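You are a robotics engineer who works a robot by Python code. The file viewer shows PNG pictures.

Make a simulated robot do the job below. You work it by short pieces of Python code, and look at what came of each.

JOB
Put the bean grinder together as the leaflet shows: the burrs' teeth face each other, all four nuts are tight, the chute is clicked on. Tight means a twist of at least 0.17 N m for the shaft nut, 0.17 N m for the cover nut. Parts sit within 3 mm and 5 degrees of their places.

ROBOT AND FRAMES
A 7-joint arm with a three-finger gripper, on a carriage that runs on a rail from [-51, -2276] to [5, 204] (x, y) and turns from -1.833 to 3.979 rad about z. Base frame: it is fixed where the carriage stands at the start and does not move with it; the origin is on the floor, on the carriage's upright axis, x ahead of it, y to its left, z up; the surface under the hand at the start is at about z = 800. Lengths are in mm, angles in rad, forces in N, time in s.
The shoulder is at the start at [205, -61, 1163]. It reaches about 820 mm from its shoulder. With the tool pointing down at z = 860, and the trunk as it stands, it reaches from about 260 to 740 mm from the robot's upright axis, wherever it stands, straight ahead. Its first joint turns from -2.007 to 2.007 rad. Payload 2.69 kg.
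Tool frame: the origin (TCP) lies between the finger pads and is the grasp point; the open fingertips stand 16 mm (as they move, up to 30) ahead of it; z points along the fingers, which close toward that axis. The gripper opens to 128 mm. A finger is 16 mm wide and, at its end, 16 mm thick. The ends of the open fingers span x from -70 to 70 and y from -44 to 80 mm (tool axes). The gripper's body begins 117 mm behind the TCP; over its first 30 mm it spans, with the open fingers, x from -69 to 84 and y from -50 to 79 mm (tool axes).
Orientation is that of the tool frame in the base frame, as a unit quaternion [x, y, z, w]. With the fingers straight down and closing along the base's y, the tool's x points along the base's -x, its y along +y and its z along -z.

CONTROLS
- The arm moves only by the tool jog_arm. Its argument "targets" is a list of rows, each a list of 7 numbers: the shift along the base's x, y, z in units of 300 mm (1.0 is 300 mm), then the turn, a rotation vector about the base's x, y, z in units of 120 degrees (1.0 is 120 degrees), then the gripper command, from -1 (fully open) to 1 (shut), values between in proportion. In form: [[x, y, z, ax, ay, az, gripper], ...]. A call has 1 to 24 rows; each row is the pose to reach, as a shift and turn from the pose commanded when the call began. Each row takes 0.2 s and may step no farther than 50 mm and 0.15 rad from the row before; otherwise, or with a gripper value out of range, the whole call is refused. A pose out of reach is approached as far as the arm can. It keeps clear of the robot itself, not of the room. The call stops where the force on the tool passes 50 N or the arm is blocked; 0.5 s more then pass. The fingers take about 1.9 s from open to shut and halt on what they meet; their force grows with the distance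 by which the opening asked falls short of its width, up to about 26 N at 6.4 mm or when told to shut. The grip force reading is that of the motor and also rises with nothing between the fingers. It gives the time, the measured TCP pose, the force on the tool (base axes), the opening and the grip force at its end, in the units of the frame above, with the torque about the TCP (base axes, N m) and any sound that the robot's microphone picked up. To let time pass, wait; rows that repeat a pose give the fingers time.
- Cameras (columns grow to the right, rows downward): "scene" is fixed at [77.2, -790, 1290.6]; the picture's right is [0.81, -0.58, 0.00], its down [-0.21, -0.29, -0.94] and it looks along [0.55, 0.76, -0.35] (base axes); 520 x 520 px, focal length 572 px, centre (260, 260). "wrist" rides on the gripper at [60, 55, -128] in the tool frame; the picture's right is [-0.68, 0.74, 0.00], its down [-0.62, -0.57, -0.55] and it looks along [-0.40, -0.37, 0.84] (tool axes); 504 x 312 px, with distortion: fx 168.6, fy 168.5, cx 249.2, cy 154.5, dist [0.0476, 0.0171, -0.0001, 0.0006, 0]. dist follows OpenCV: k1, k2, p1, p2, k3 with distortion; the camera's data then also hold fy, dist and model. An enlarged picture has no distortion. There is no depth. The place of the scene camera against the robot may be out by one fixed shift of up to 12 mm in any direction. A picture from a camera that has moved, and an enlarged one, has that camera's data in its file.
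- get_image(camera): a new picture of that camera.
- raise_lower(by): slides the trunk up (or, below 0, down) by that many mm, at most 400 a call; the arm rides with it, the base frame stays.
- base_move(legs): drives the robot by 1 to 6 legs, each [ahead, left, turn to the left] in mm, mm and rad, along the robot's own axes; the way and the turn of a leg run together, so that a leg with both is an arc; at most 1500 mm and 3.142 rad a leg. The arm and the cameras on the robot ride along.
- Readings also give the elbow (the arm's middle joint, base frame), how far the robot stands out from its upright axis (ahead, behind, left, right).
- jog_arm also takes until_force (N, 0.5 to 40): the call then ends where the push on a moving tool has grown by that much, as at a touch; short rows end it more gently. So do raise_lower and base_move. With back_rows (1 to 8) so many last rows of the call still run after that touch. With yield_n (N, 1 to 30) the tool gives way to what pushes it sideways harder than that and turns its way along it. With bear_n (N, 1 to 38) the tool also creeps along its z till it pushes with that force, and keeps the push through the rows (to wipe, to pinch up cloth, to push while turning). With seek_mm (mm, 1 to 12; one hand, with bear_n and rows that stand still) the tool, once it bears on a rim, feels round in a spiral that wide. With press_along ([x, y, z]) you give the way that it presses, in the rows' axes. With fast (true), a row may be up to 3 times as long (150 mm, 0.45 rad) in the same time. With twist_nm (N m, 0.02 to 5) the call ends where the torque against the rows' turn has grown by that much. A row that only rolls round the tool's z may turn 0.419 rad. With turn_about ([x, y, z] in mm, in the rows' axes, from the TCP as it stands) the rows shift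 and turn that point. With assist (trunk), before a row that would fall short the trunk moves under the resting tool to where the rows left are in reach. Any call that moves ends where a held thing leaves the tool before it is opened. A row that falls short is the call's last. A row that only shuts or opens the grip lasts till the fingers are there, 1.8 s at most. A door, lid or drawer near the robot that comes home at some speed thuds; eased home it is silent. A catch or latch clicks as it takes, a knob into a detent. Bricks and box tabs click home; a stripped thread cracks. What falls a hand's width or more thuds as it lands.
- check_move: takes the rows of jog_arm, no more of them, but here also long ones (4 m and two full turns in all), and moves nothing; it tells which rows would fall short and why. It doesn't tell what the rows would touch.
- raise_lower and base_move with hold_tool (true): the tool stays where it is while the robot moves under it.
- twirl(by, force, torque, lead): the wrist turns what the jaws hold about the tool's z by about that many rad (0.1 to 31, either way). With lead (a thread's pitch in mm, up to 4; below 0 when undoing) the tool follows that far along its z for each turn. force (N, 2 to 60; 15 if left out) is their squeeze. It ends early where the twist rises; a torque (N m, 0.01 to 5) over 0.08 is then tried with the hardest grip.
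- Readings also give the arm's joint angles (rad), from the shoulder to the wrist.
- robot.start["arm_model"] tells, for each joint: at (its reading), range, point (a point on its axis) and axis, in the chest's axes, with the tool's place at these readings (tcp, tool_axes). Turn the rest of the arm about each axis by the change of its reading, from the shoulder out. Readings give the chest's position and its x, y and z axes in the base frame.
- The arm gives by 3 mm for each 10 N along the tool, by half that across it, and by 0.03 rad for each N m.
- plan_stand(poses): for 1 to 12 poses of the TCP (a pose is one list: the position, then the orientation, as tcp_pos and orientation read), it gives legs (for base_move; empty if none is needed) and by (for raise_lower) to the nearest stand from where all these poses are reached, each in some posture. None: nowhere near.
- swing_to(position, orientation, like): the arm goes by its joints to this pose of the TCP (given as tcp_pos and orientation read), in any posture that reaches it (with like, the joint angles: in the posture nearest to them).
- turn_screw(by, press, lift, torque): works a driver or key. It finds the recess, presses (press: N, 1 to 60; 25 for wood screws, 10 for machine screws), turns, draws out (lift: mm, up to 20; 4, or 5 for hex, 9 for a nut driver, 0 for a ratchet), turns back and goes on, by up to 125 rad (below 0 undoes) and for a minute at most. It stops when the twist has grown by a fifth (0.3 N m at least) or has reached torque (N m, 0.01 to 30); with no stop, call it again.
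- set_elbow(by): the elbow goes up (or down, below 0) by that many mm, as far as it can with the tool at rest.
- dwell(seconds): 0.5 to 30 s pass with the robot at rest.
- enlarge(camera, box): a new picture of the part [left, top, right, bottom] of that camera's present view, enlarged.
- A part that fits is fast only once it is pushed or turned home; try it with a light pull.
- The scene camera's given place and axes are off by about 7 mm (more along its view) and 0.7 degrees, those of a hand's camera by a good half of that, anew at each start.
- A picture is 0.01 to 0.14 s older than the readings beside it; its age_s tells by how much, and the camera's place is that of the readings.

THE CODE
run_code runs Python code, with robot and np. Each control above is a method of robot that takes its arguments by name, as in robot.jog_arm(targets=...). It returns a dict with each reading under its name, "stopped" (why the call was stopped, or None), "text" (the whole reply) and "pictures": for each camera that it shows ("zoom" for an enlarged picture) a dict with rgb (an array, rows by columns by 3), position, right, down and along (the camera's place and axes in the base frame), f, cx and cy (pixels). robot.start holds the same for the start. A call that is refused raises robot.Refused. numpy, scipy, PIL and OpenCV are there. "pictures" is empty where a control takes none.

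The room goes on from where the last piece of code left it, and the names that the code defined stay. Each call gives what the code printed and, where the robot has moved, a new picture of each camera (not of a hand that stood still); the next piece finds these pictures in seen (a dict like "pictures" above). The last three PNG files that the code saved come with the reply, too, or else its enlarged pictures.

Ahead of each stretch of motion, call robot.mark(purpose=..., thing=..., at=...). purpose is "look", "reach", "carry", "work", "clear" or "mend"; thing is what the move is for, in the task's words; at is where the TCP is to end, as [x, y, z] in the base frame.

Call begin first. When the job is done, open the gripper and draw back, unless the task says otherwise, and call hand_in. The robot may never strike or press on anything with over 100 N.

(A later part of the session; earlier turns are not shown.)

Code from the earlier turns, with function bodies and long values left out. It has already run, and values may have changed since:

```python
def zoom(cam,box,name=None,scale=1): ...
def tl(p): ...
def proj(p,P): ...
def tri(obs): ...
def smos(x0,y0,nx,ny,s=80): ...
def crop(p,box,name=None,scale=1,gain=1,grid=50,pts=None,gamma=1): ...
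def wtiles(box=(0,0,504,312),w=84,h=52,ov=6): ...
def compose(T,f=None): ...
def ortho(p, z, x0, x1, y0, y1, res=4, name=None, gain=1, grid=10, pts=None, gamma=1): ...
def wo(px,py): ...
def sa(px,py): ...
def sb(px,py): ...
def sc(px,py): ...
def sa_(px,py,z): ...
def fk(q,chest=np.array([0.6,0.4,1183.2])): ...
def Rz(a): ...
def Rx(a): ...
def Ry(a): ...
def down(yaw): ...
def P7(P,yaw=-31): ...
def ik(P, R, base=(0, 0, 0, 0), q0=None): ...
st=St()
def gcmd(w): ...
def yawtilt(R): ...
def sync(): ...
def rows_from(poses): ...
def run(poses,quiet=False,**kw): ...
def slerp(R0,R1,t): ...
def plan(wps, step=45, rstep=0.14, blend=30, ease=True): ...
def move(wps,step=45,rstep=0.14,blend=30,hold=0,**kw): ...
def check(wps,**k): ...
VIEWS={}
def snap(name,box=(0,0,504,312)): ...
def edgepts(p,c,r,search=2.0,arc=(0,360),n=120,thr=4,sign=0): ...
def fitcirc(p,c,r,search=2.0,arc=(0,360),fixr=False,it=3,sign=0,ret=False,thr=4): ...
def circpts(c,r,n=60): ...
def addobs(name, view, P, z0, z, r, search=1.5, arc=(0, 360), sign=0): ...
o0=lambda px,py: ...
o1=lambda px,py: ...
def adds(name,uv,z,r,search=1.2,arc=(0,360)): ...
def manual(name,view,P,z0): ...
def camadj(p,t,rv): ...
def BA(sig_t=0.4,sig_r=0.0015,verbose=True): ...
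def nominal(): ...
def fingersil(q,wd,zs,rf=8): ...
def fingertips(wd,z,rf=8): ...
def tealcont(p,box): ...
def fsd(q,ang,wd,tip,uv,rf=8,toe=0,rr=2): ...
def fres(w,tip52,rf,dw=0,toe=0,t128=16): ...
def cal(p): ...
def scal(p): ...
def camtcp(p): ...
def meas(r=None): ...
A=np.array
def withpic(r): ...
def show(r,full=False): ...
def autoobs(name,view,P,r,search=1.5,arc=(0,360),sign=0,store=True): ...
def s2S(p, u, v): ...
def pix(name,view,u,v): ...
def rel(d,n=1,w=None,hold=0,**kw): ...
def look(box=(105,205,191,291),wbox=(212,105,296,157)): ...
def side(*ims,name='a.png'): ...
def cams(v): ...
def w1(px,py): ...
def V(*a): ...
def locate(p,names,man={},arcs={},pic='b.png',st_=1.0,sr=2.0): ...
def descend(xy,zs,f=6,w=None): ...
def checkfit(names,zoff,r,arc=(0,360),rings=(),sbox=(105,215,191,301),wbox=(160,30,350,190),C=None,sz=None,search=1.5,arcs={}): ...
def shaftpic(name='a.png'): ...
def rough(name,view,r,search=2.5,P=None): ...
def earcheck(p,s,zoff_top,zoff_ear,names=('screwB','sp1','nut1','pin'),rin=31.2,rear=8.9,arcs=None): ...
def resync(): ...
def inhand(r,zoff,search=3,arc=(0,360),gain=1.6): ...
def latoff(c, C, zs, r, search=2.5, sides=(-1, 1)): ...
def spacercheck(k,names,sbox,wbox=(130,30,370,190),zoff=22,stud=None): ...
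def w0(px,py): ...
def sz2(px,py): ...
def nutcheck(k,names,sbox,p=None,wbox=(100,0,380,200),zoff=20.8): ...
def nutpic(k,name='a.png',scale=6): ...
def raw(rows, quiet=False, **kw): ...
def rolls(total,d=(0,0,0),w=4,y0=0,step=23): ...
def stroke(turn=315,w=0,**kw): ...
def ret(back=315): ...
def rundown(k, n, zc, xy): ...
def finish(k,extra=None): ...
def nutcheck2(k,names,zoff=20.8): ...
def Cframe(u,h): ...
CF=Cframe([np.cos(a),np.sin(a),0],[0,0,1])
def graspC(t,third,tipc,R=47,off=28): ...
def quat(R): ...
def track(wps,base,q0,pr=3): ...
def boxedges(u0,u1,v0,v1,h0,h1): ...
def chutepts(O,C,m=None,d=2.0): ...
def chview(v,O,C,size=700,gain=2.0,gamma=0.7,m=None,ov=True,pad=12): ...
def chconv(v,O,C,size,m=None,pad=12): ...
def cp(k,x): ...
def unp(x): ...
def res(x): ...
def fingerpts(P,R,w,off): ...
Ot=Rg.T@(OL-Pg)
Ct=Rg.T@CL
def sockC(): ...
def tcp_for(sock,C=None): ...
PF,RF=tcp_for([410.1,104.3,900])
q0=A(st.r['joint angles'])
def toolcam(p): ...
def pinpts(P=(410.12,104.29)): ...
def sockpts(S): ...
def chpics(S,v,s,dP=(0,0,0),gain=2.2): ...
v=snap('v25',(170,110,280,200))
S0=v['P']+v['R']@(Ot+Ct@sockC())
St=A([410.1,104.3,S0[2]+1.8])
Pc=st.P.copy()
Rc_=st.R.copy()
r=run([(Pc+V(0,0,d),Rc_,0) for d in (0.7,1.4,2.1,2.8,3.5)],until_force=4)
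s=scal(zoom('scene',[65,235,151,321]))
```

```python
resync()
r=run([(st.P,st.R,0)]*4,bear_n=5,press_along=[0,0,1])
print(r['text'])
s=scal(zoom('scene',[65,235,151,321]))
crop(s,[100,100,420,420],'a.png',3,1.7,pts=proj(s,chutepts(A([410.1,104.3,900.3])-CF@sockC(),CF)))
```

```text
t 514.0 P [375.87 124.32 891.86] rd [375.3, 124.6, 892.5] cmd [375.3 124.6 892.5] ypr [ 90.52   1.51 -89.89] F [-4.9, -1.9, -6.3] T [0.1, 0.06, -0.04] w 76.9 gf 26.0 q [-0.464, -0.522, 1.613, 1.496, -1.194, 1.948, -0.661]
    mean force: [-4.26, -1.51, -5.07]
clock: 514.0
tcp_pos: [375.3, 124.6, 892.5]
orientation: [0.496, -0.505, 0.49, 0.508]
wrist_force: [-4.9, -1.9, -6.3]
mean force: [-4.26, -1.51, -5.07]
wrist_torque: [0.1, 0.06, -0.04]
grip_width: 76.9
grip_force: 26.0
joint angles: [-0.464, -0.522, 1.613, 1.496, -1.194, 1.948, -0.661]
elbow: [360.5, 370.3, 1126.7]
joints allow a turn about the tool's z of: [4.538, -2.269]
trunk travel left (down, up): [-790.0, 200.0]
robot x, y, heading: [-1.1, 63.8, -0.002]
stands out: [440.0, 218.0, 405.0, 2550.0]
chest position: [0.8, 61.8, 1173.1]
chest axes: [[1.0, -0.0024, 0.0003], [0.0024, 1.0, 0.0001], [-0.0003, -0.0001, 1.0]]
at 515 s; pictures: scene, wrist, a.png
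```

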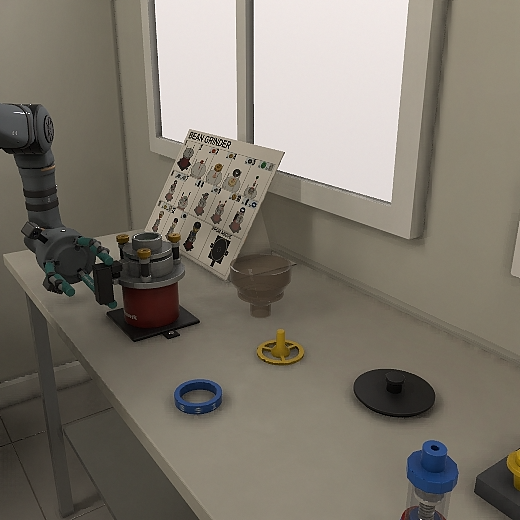

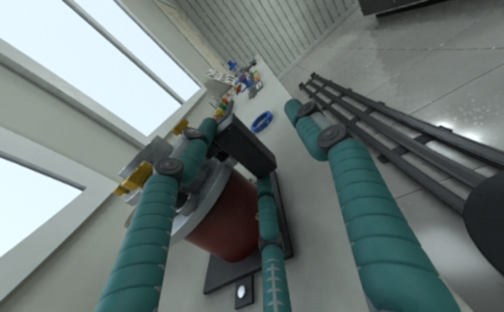

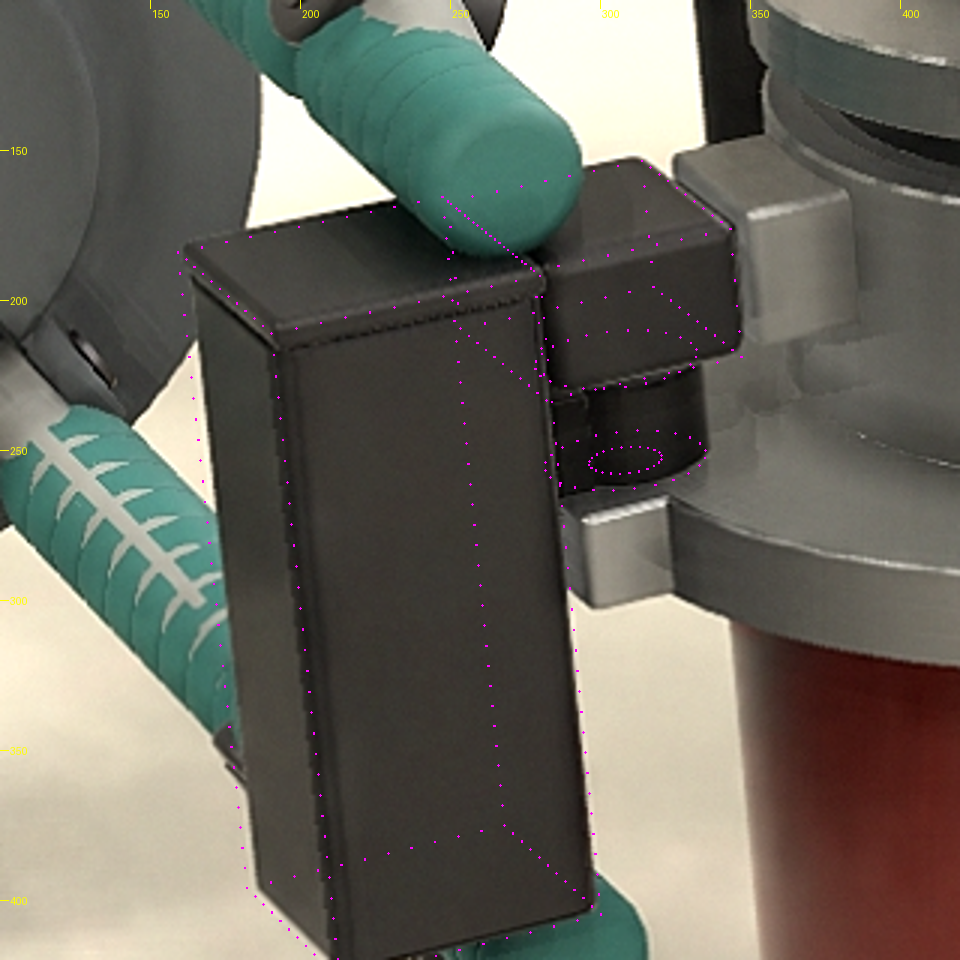

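```python
v=cal(VIEWS['v18'])
for k in ['v0','v15','v16','v12','v18']:
    c=cal(VIEWS[k]);print(k,fitcirc(c,[411.5,-170,814],34,3),fitcirc(c,[411.5,-170,814],27,3))
sR=scal(zoom('scene',[156,354,242,440]))
print(fitcirc(sR,[411.5,-170,814],27,3))
crop(sR,[80,120,440,400],'a.png',3,1.3,pts=proj(sR,np.vstack([circpts([411.5,-170,814],34),circpts([411.5,-170,814],27),circpts([411.5,-170,800],34)])))
for nm,P in {'ring':(411.5,-170,830),'hopper':(654,8,900),'guard':(587.6,-134,850),'lid':(644.4,-327.4,843),'top':(472,103,1120)}.items():
    print(nm,robot.plan_stand(poses=[list(map(float,P))+quat(down(60))])['text'].replace('\n',' '),ik(P,down(60),(0,63,0,-10),q0))
```

```text
v0 [ 410.15 -171.03  814.     33.76    0.1   120.  ] [ 410.12 -170.9   814.     26.8     0.06  120.  ]
v15 [ 410.09 -172.06  814.     33.78    0.06  109.  ] [ 410.17 -172.16  814.     26.36    0.02  120.  ]
v16 [ 411.2  -172.45  814.     34.3     0.06   81.  ] [ 411.15 -172.48  814.     26.83    0.43   94.  ]
v12 [ 410.5  -169.95  814.     34.07    0.09   73.  ] [ 410.76 -169.86  814.     26.53    0.02   77.  ]
v18 [ 409.59 -171.02  814.     34.24    0.16   64.  ] [ 409.98 -171.69  814.     26.92    0.06   66.  ]
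[ 410.58 -170.06  814.     26.52    0.06  120.  ]
ring legs: [] by: 0.0 (array([ 0.78, -0.31,  0.82,  2.32, -0.35, -0.  , -1.17]), np.float64(0.0027739459744285924))
hopper legs: [[-0.1, -19.4, 0.0], [0.0, 0.0, -0.262]] by: 0.0 (array([ 0.35, -0.35,  0.94,  1.39, -0.25,  0.95, -1.3 ]), np.float64(0.0018511493886874115))
guard legs: [[-1.1, -67.5, 0.0]] by: 0.0 (array([ 0.62, -0.36,  0.97,  1.6 , -0.17,  0.67, -1.48]), np.float64(0.0013644893285972768))
lid legs: [[-7.1, -367.4, 0.0], [0.0, 0.0, -0.262]] by: 0.0 (array([ 0.59,  0.  ,  1.54,  0.27, -0.45,  1.53, -2.09]), np.float64(16.63914499575554))
top legs: [] by: 0.0 (array([ 0.39, -0.74,  0.07,  1.9 , -0.4 ,  1.39, -1.09]), np.float64(0.0011229834158702694))
at 518 s; pictures: scene, wrist, a.png
```

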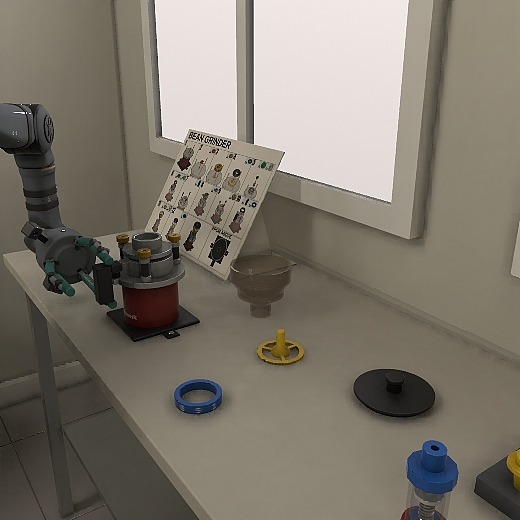

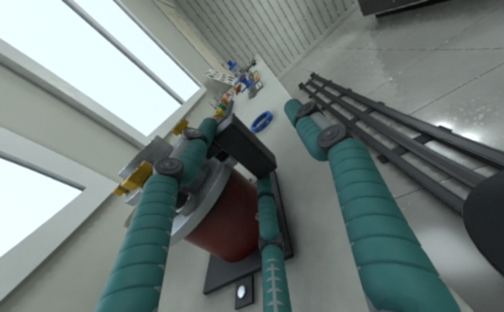

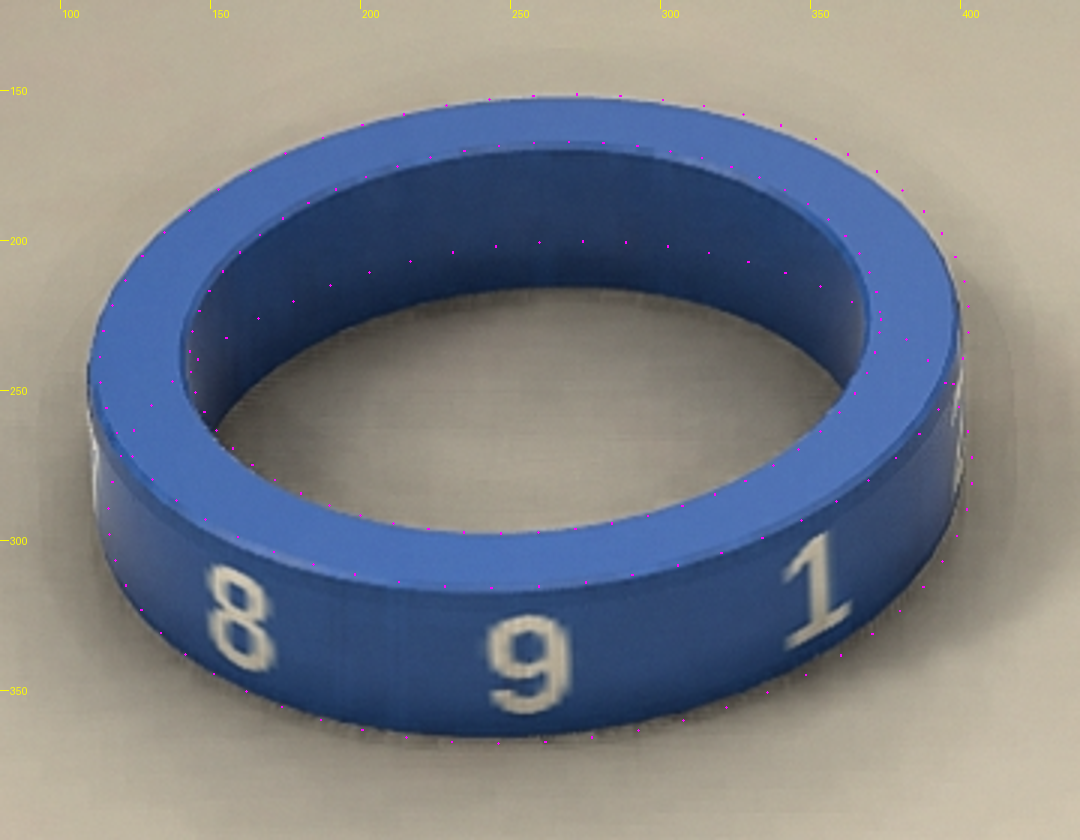

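```python
for by in (-130,-170,-210):
    print(by,[ (ik(P,down(88.7),(-3,by,0,-10),q0)[0].round(2)) for P in [(644.4,-327.4,843),(472,103,1120),(654,8,900),(410.4,-170.5,830)]])
resync()
robot.mark(purpose='clear',thing='chute',at=[365,130,1000])
Pc=st.P.copy()
run([(Pc+V(-1,0,-1),st.R,92)],quiet=True)
wps=[(V(368,170,895),None,92),(V(362,160,965),slerp(st.R,down(88.7),0.4),90),(V(370,110,1005),down(88.7),86)]
check(wps,blend=20)
r=move(wps,blend=20,step=35)
s=scal(zoom('scene',[65,235,151,321]))
crop(s,[100,100,460,460],'a.png',2.6,1.7,pts=proj(s,chutepts(A([410.1,104.3,900.3])-CF@sockC(),CF)))
```

```text
-130 [array([ 0.54, -0.29,  1.14,  1.2 , -0.25,  0.93, -2.05]), array([-0.02, -0.71,  0.28,  1.61, -0.43,  1.49, -1.25]), array([ 0.06, -0.39,  1.  ,  1.25, -0.28,  1.04, -1.5 ]), array([ 0.61, -0.83,  0.81,  2.49,  0.05, -0.18, -1.28])]
-170 [array([ 0.5 , -0.32,  1.11,  1.29, -0.23,  0.87, -1.96]), array([-0.11, -0.66,  0.34,  1.51, -0.45,  1.53, -1.22]), array([-0.01, -0.37,  1.03,  1.17, -0.3 ,  1.1 , -1.46]), array([ 0.52, -0.87,  0.81,  2.49,  0.05, -0.18, -1.16])]
-210 [array([ 0.46, -0.35,  1.08,  1.35, -0.22,  0.83, -1.87]), array([-0.21, -0.61,  0.41,  1.4 , -0.47,  1.58, -1.2 ]), array([-0.1 , -0.33,  1.08,  1.07, -0.32,  1.17, -1.44]), array([ 0.43, -0.89,  0.81,  2.47,  0.04, -0.16, -1.05])]
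14 every row is in reach
t 522.4 P [ 370.26  109.53 1006.69] rd [371.4, 110.5, 1006.1] cmd [ 370.  110. 1005.] ypr [88.63 -0.29  0.12] F [0.5, -0.5, -1.1] T [0.01, 0.05, -0.01] w 87.0 gf 0.0 q [0.564, -1.215, 0.077, 2.449, -0.185, 0.709, -1.079]
at 522 s; pictures: scene, wrist, a.png
```

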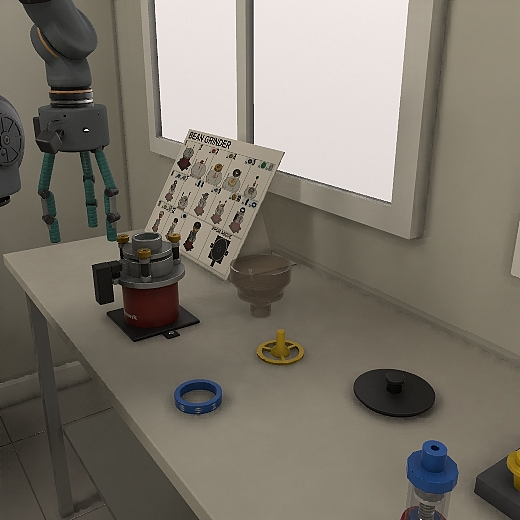

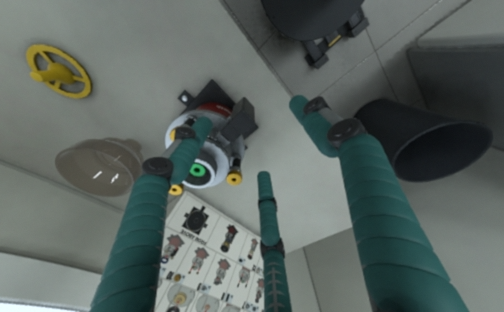

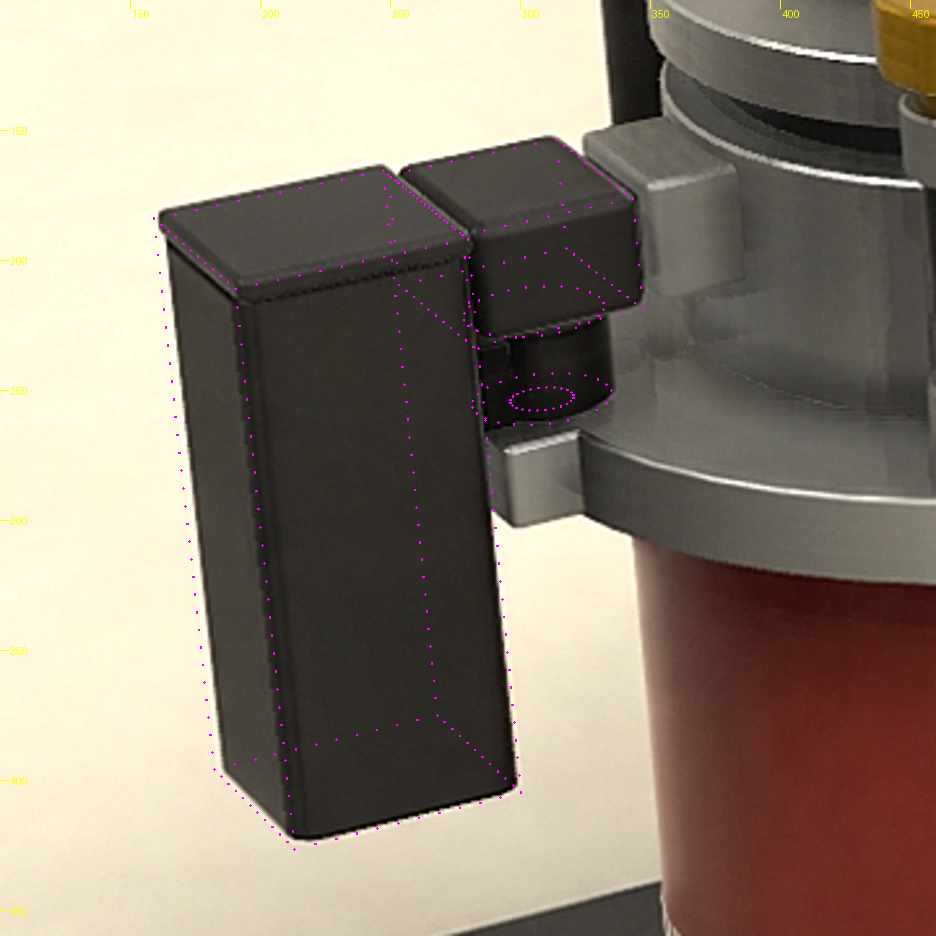

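```python
v=snap('v26',(130,60,290,220));q=locate(v,['nutB','green'],pic=None)
ortho(q,926,360,450,70,140,9,'b.png',1.8,pts=chutepts(A([410.1,104.3,900.3])-CF@sockC(),CF)[:, :2],gamma=0.7)
RG=V(410.4,-170.5,830.8)
robot.mark(purpose='reach',thing='blue ring',at=list(map(float,RG)))
r=robot.base_move(legs=[[-4.5,-200,0]]);st.r=r;print(r['tcp_pos'],r['robot x, y, heading'],r['stopped'])
resync()
r=move([(V(RG[0],RG[1],875),down(88.7),84)],step=35)
v=cal(snap('v27',(150,40,350,220)))
o=fitcirc(v,[410.4,-170.5,814],26.6,3);print(o,o[:2]-v['P'][:2] if 'P' in v else None)
crop(v,[0,0,v['rgb'].shape[1],v['rgb'].shape[0]],'a.png',0.9,1.3,grid=200,pts=proj(v,np.vstack([circpts(o[:3],34),circpts(o[:3],26.6)])))
```

```text
located TCP [ 370.39  110.24 1006.83] [88.67 -0.31  0.13] adj [ 0.36  0.53  0.23 -0.33  0.3  -0.74] {'nutB': 0.4, 'green': 0.4}
[365.0, -95.3, 1007.5] [-4.6, -145.6, -0.002] None
t 526.5 P [ 409.5  -170.78  875.75] rd [409.6, -170.0, 876.0] cmd [ 410.4 -170.5  875. ] ypr [88.63 -0.22 -0.16] F [0.0, 0.2, -0.4] T [0.01, -0.01, 0.0] w 85.0 gf 0.1 q [0.915, -1.29, 0.649, 2.321, -0.066, 0.197, -1.204]
[ 410.59 -171.49  814.     26.63    0.06  120.  ] [ 1.09 -0.71]
at 527 s; pictures: scene, wrist, b.png, a.png
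```

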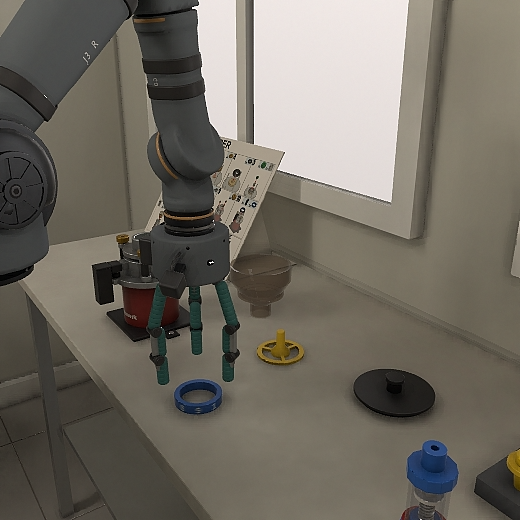

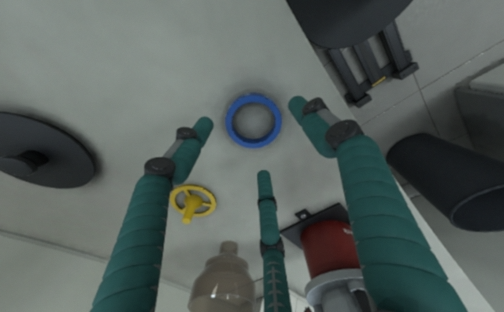

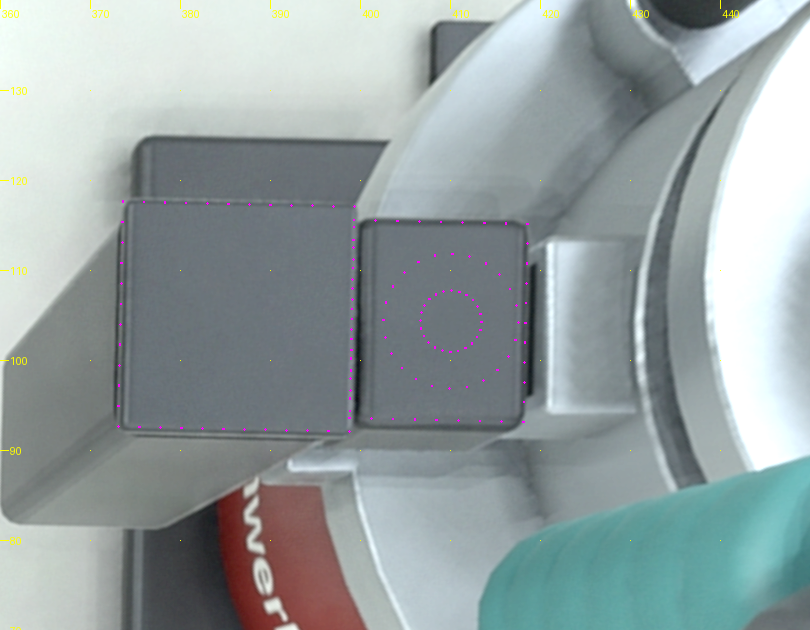

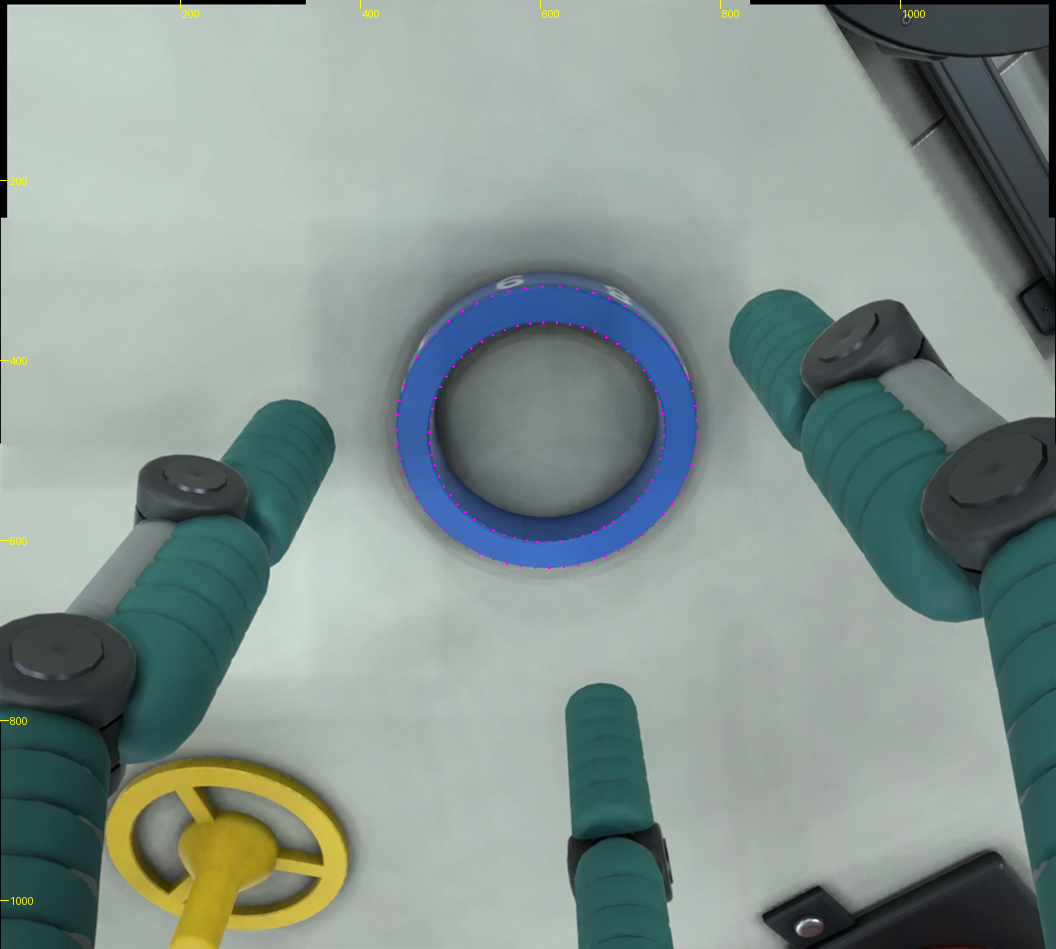

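```python
xy=[st.P[0]+1.4,st.P[1]-0.1]
move([(V(*xy,837),None,80)],step=20,quiet=True)
r=descend(xy,[833,830.0],f=6,w=77)
if not r['stopped']:
    r=run([(st.P,st.R,69),(st.P,st.R,0)])
    inhand(26.6,17.3)
```

```text
t 528.7 P [ 413.25 -170.81  828.87] rd [412.8, -170.4, 829.3] cmd [ 411.8 -170.6  830. ] ypr [88.53  0.12 -0.21] F [0.1, 0.9, -0.5] T [-0.04, -0.04, 0.01] w 77.1 gf 0.1 q [0.922, -1.293, 0.826, 2.267, -0.058, 0.061, -1.148]
t 529.9 P [ 412.43 -170.5   829.81] rd [412.4, -169.6, 830.9] cmd [ 411.8 -170.6  830. ] ypr [88.58  0.1  -0.19] F [0.2, 0.1, 0.2] T [-0.01, 0.05, 0.02] w 67.0 gf 25.0 q [0.922, -1.295, 0.824, 2.271, -0.056, 0.059, -1.147]
    mean force: [0.19, -0.07, 0.05]
rel [  0.11  -0.31 -17.3   27.08   0.1  110.  ]
at 530 s; pictures: scene, wrist, a.png
```

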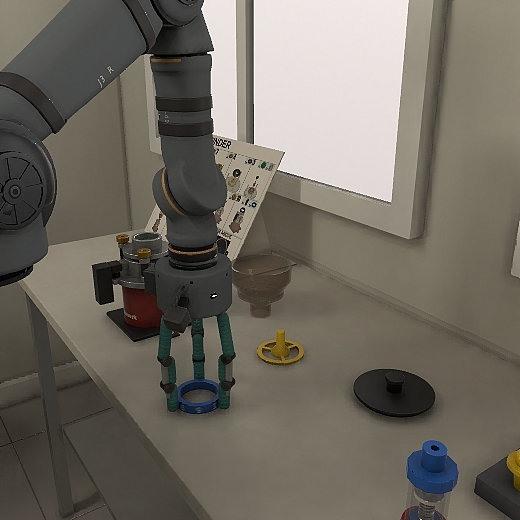

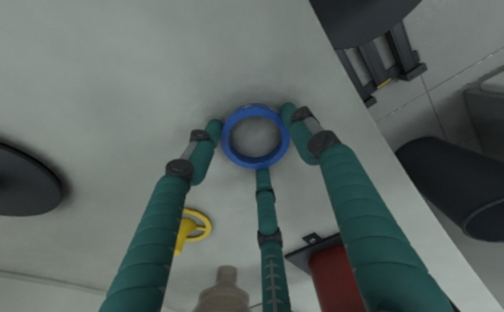

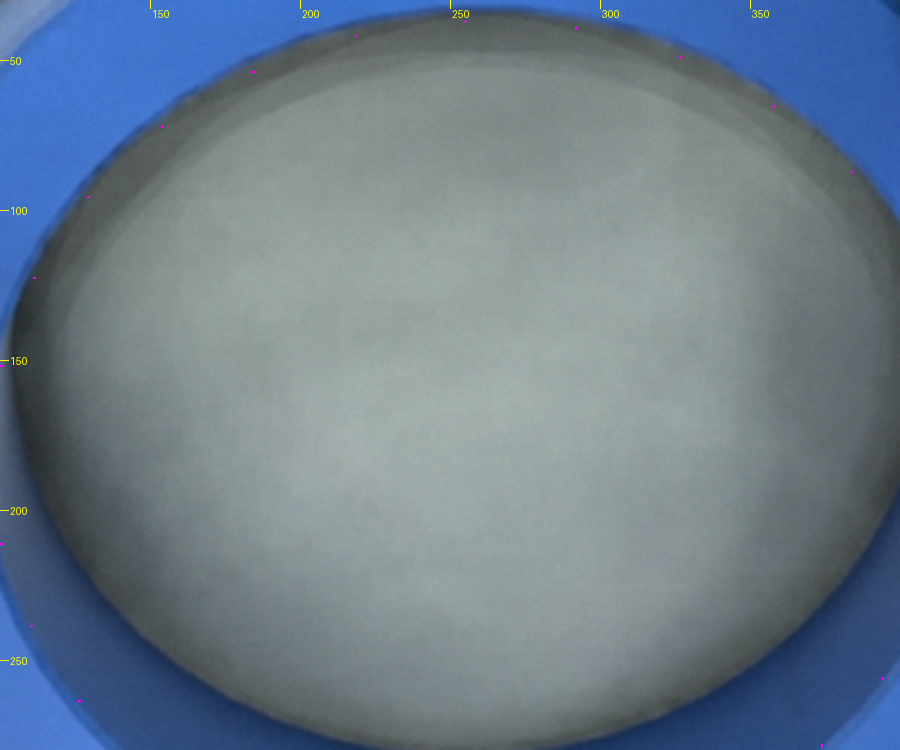

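```python
robot.mark(purpose='carry',thing='blue ring',at=[472.5,103.3,972.5])
r=move([(V(413,-168,880),None,None),(V(445,-20,1018),None,None),(V(472.5,103.3,1014),None,None),(V(472.5,103.3,996),None,None)],blend=45)
q,s,o=checkfit(['nutB','nutC','green'],15.5,26.6,rings=((34,0),(34,-14),(25.7,-20.3)),sbox=(105,205,191,291))
```

```text
t 532.5 P [472.92 105.45 994.67] rd [473.2, 106.0, 994.3] cmd [472.5 103.3 996. ] ypr [88.55  0.13 -0.2 ] F [0.6, -0.5, -0.8] T [0.04, 0.02, -0.01] w 67.0 gf 24.8 q [0.257, -1.089, 0.592, 1.639, -0.29, 1.07, -1.0]
bad nutB None
located TCP [473.57 105.26 994.64] [88.62  0.11 -0.21] adj [-0.64  0.24  0.21 -0.09  0.26 -1.24] {'nutC': 0.5, 'green': 0.6}
part [472.98 104.35 979.14  26.47   0.   120.  ]
at 533 s; pictures: scene, wrist, a.png
```

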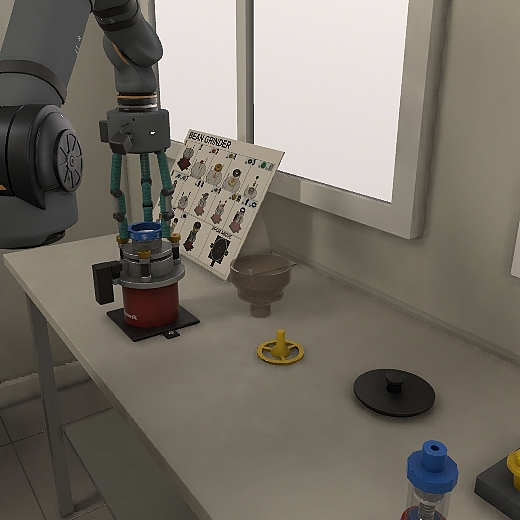

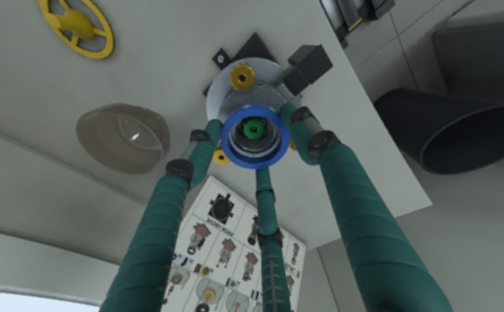

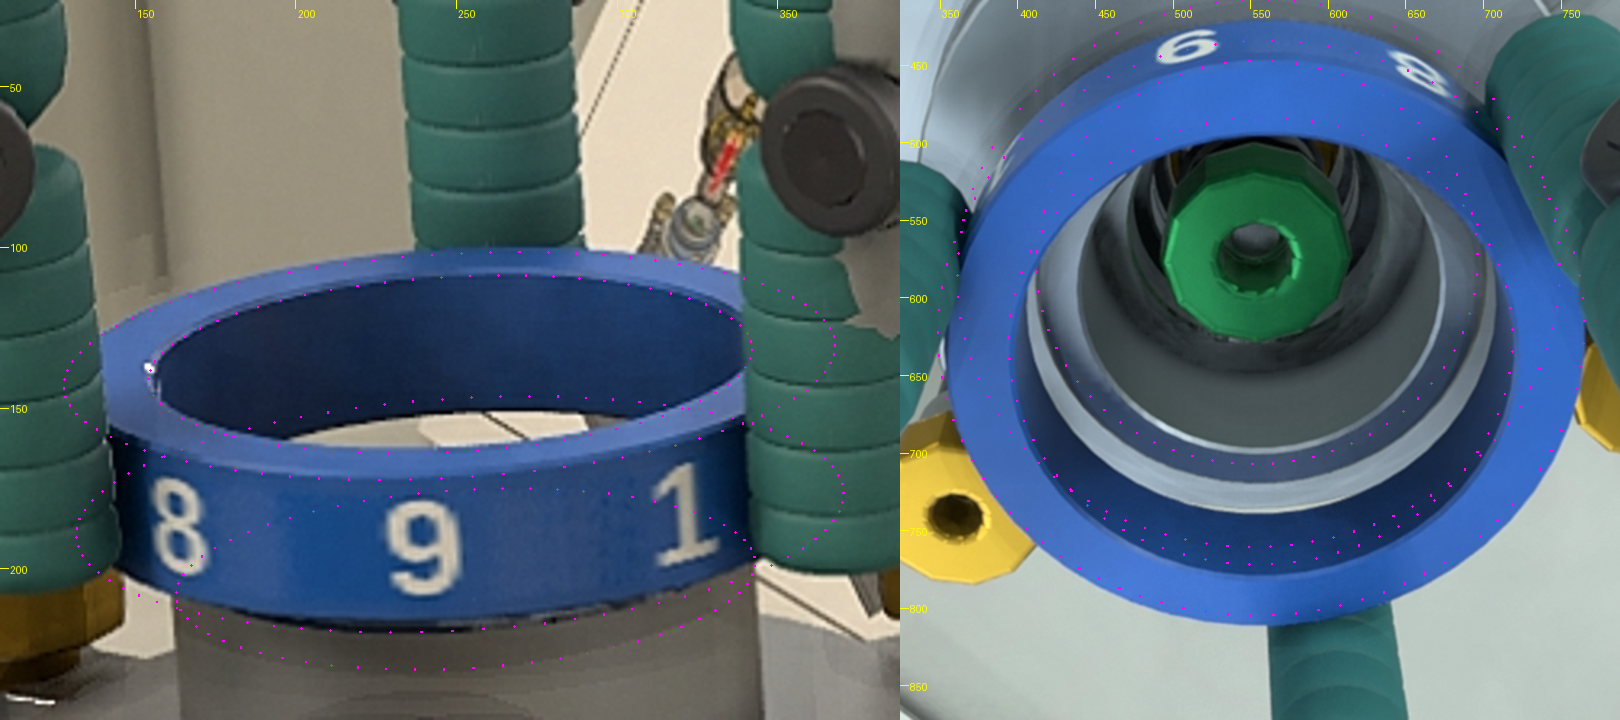

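```python
nk=fitcirc(q,[472.1,102.9,960.3],20.9,1.5,(-30,130));print(nk)
d=A([472.3,102.8])-o[:2];print(d)
Rk=st.R.copy()
xy=st.P[:2]+d*1.1
r=descend(xy,[994.5,993.5],f=5)
q,s,o=checkfit(['nutC','green'],15.5,26.6,rings=((34,0),(34,-14)),sbox=(105,205,191,291))
```

```text
[472.81 104.29 960.3   20.89   0.   120.  ]
[-0.68 -1.55]
t 533.2 P [471.92 103.44 992.81] rd [473.0, 103.0, 992.5] cmd [471.76 101.59 993.5 ] ypr [88.57  0.12 -0.17] F [-0.4, 0.3, -0.1] T [0.0, -0.02, 0.0] w 67.0 gf 25.0 q [0.264, -1.094, 0.59, 1.651, -0.284, 1.058, -0.998]
located TCP [472.48 103.01 992.83] [88.65  0.1  -0.19] adj [-0.74  0.09  0.04  0.04  0.29 -1.41] {'nutC': 0.6, 'green': 0.7}
part [471.88 102.09 977.33  26.49   0.04 120.  ]
at 533 s; pictures: scene, wrist, a.png
```

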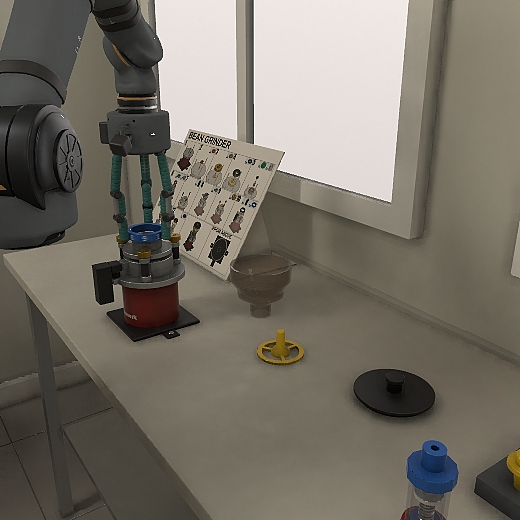

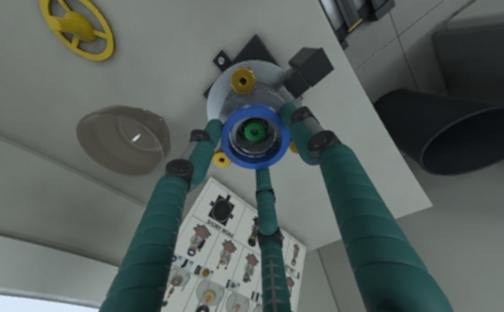

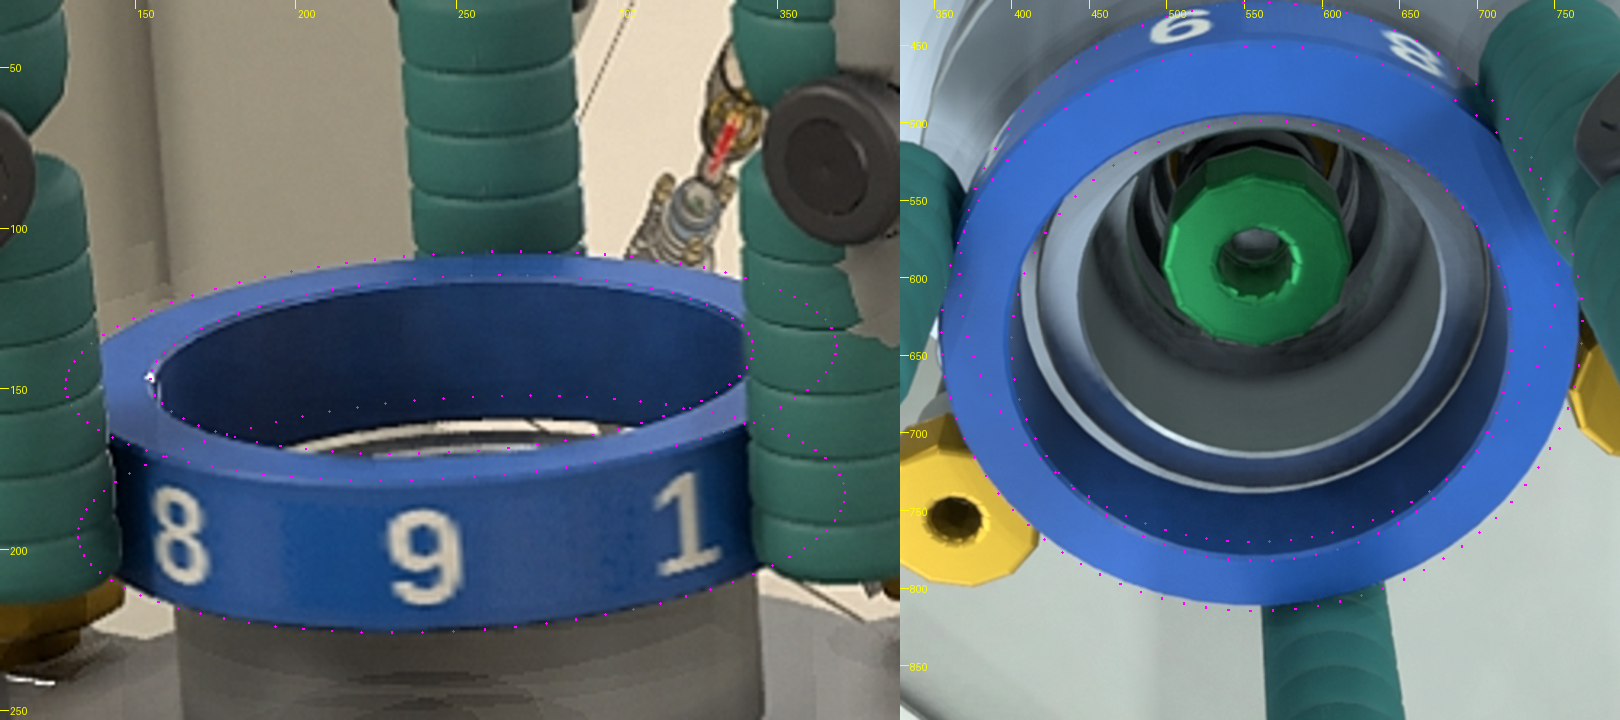

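```python
xy=st.P[:2]+A([0.1,0.6])
r=descend(xy,[991.5,989,986,982,978,975,973,971.5,970],f=5)
q,s,o=checkfit(['nutC','green'],15.5,26.6,rings=((34,0),(34,-14)),sbox=(105,205,191,291))
```

```text
t 534.3 P [471.55 103.73 991.07] rd [472.6, 104.0, 990.3] cmd [471.86 102.19 990.68] ypr [88.66  0.06 -0.26] F [1.0, 0.1, 0.2] T [0.01, -0.04, -0.02] w 67.0 gf 24.1 q [0.26, -1.093, 0.593, 1.648, -0.284, 1.056, -0.998]
    stopped in row 3: the force on the tool changed by as much as was asked; the commanded pose now lies on the row's line, as far along as the tool got
located TCP [472.83 104.05 991.75] [88.73  0.02 -0.25] adj [-0.74  1.23  0.05 -0.51  0.24 -1.24] {'nutC': 0.6, 'green': 0.6}
part [472.26 103.12 976.25  26.49   0.03 120.  ]
at 534 s; pictures: scene, wrist, a.png
```

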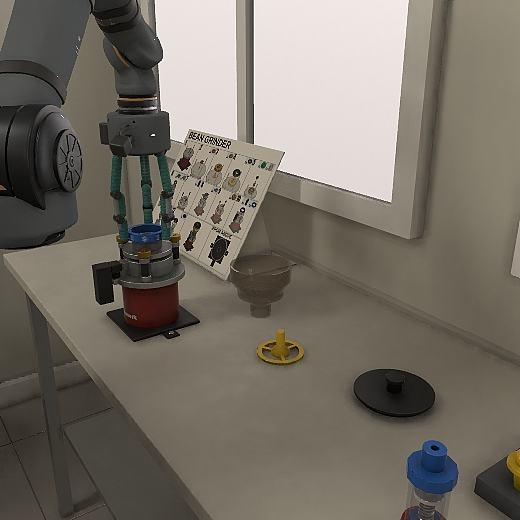

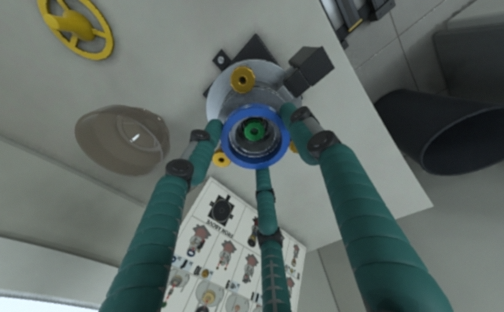

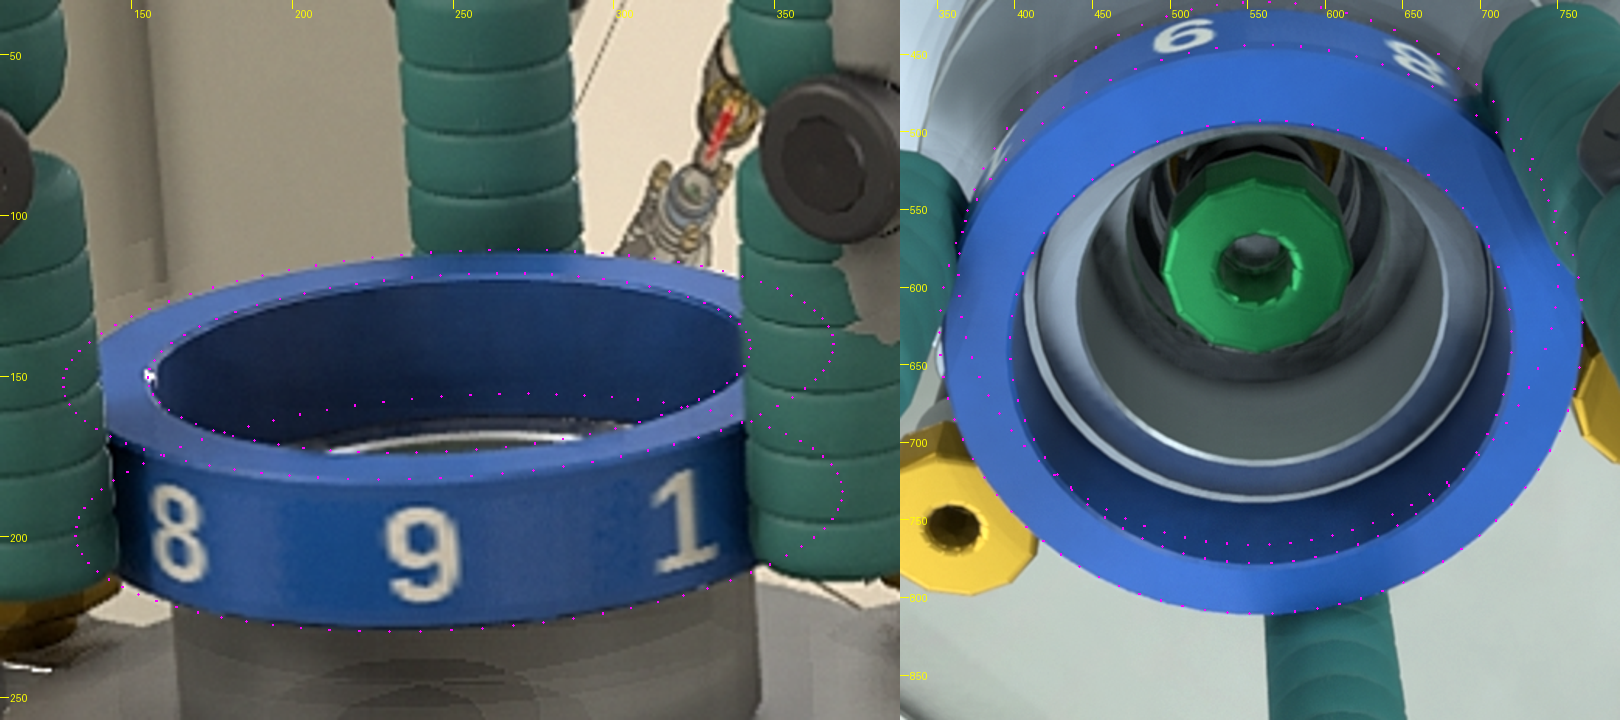

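```python
zt=961.8
im=ortho(q,zt,440,505,70,135,14,'a.png',1.5,pts=np.vstack([circpts([472.2,102.9,zt],r_,90) for r_ in (21,26.5)])[:,:2])
for r_,sr in ((21,0.8),(25.6,0.4),(26.5,0.4)):
    print(fitcirc(q,[472.2,102.9,zt],r_,sr,(-40,135)))
```

```text
[472.37 103.81 961.8   20.77   0.04 120.  ]
[474.03 104.04 961.8   24.5    0.14 103.  ]
[472.02 103.77 961.8   26.34   0.06 120.  ]
at 534 s; pictures: a.png
```

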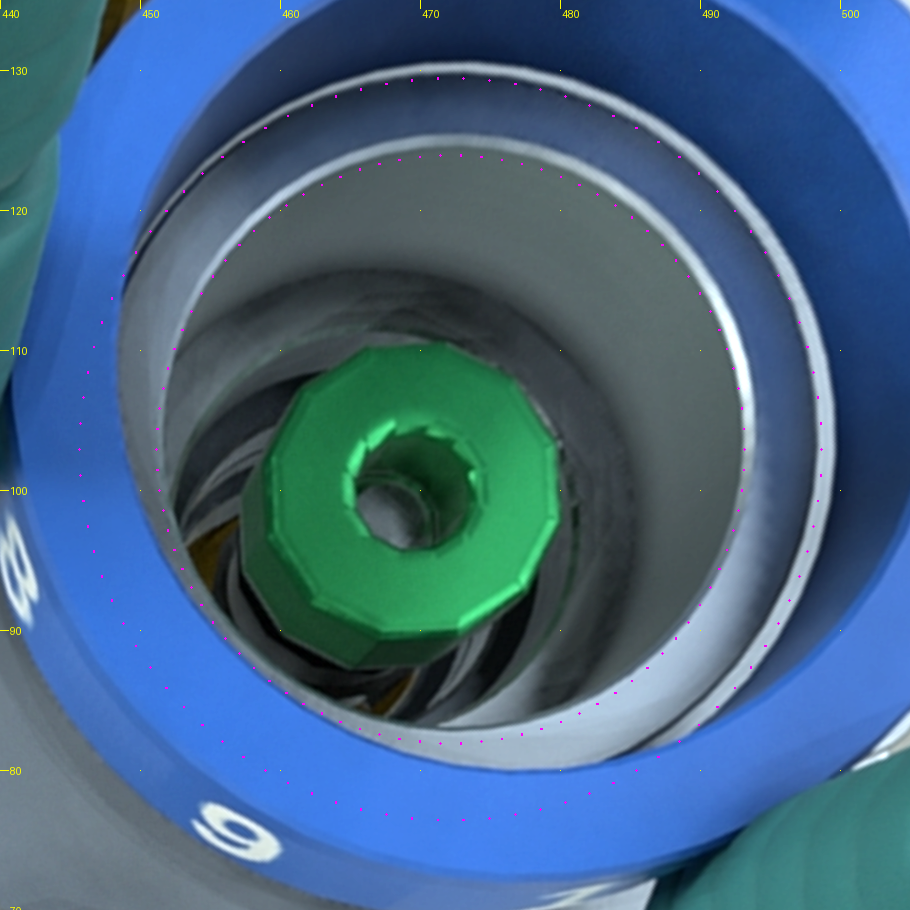

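```python
xy=st.P[:2]+A([-0.8,0.3])
r=descend(xy,[991.3,990,988,985,981,977,974,972,970],f=5)
q,s,o=checkfit(['nutC','green'],15.5,26.6,rings=((34,0),(34,-14)),sbox=(105,205,191,291))
```

```text
t 535.7 P [470.45 103.28 991.58] rd [471.2, 103.6, 992.0] cmd [471.06 102.49 991.79] ypr [88.53  0.12 -0.09] F [0.2, -1.3, 1.4] T [0.02, -0.02, 0.0] w 67.0 gf 24.2 q [0.262, -1.096, 0.59, 1.656, -0.283, 1.052, -0.995]
    stopped in row 5: the force on the tool changed by as much as was asked; the commanded pose now lies on the row's line, as far along as the tool got
located TCP [471.1  103.55 991.83] [88.62  0.1  -0.09] adj [-0.36  0.64  0.17 -0.28  0.55 -1.5 ] {'nutC': 0.7, 'green': 0.9}
part [470.5  102.69 976.33  26.5    0.04 120.  ]
at 536 s; pictures: scene, wrist, a.png
```

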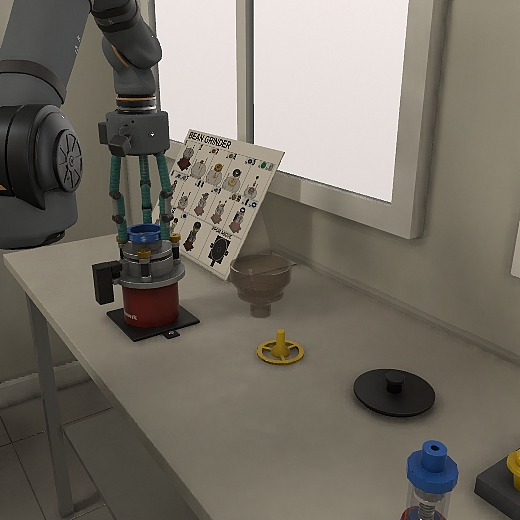

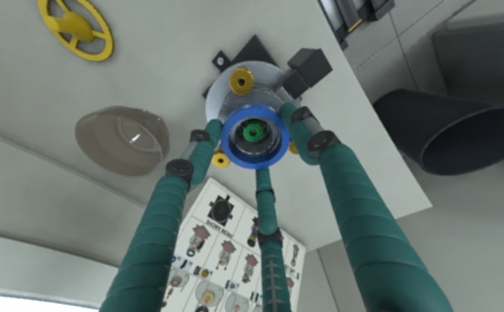

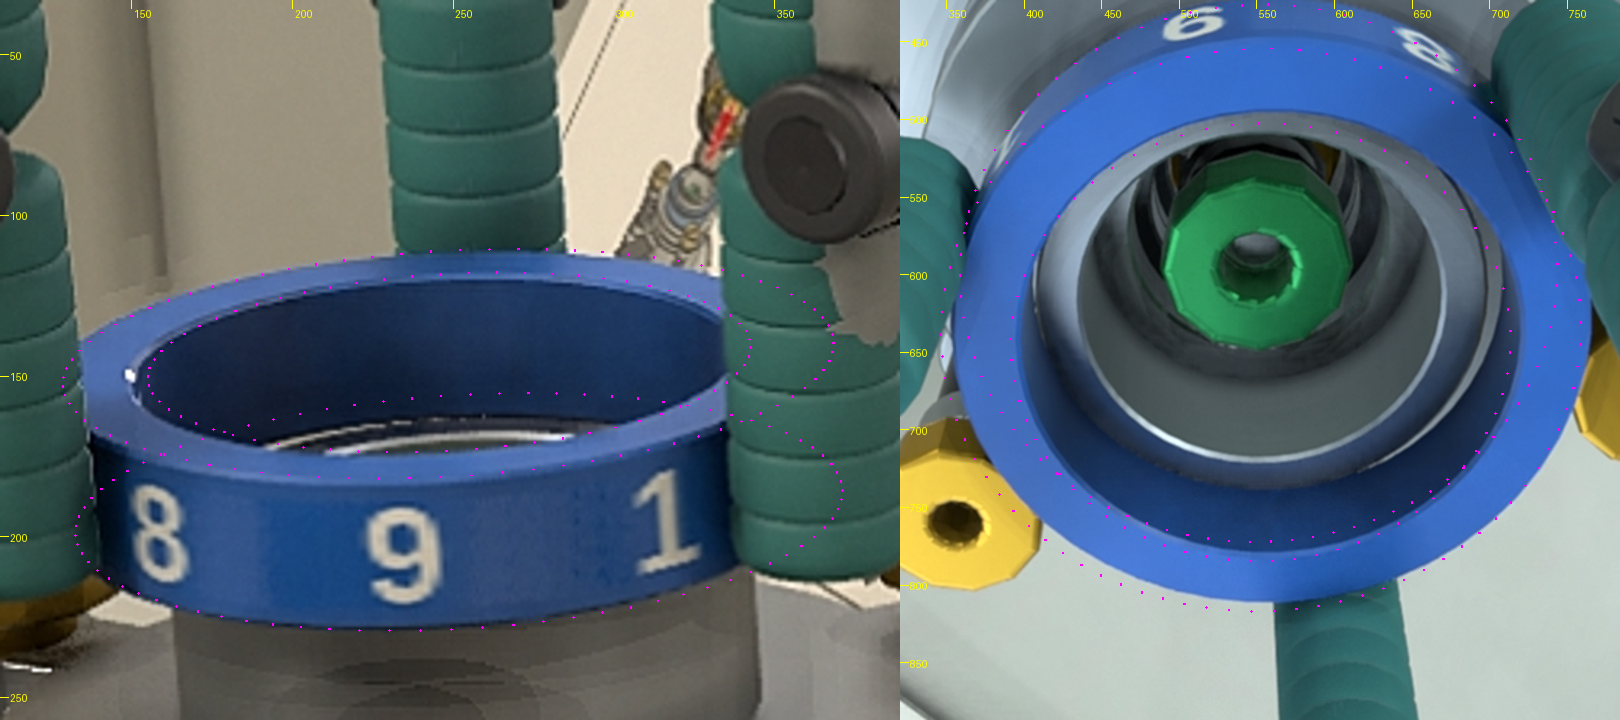

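```python
rel([0.7,0.3,0.3],quiet=True)
r=run([(st.P,st.R,0)]*3,bear_n=6,seek_mm=1.5)
print(r['text'].split('chest axes')[1])
q,s,o=checkfit(['nutC','green'],15.5,26.6,rings=((34,0),(34,-14)),sbox=(105,205,191,291))
```

```text
t 555.6 P [471.91 103.16 970.91] rd [472.1, 103.4, 972.3] cmd [472.1 103.4 972.3] ypr [88.75 -0.41 -0.1 ] F [-0.6, 3.9, 5.7] T [-0.03, -0.09, -0.08] w 67.0 gf 24.5 q [0.255, -1.087, 0.62, 1.698, -0.26, 0.955, -0.967]
    mean force: [0.98, 1.38, 4.78]
    the tool went since the first touch: [0.2, -0.3, -0.1]
: [[1.0, 0.0007, 0.0004], [-0.0007, 1.0, -0.0004], [-0.0004, 0.0004, 1.0]]
located TCP [472.43 103.64 971.96] [88.83 -0.43 -0.09] adj [-0.15  1.11 -0.49 -0.43  0.73 -1.35] {'nutC': 0.6, 'green': 0.8}
part [472.   102.7  956.46  26.7    0.12  86.  ]
at 556 s; pictures: scene, wrist, a.png
```

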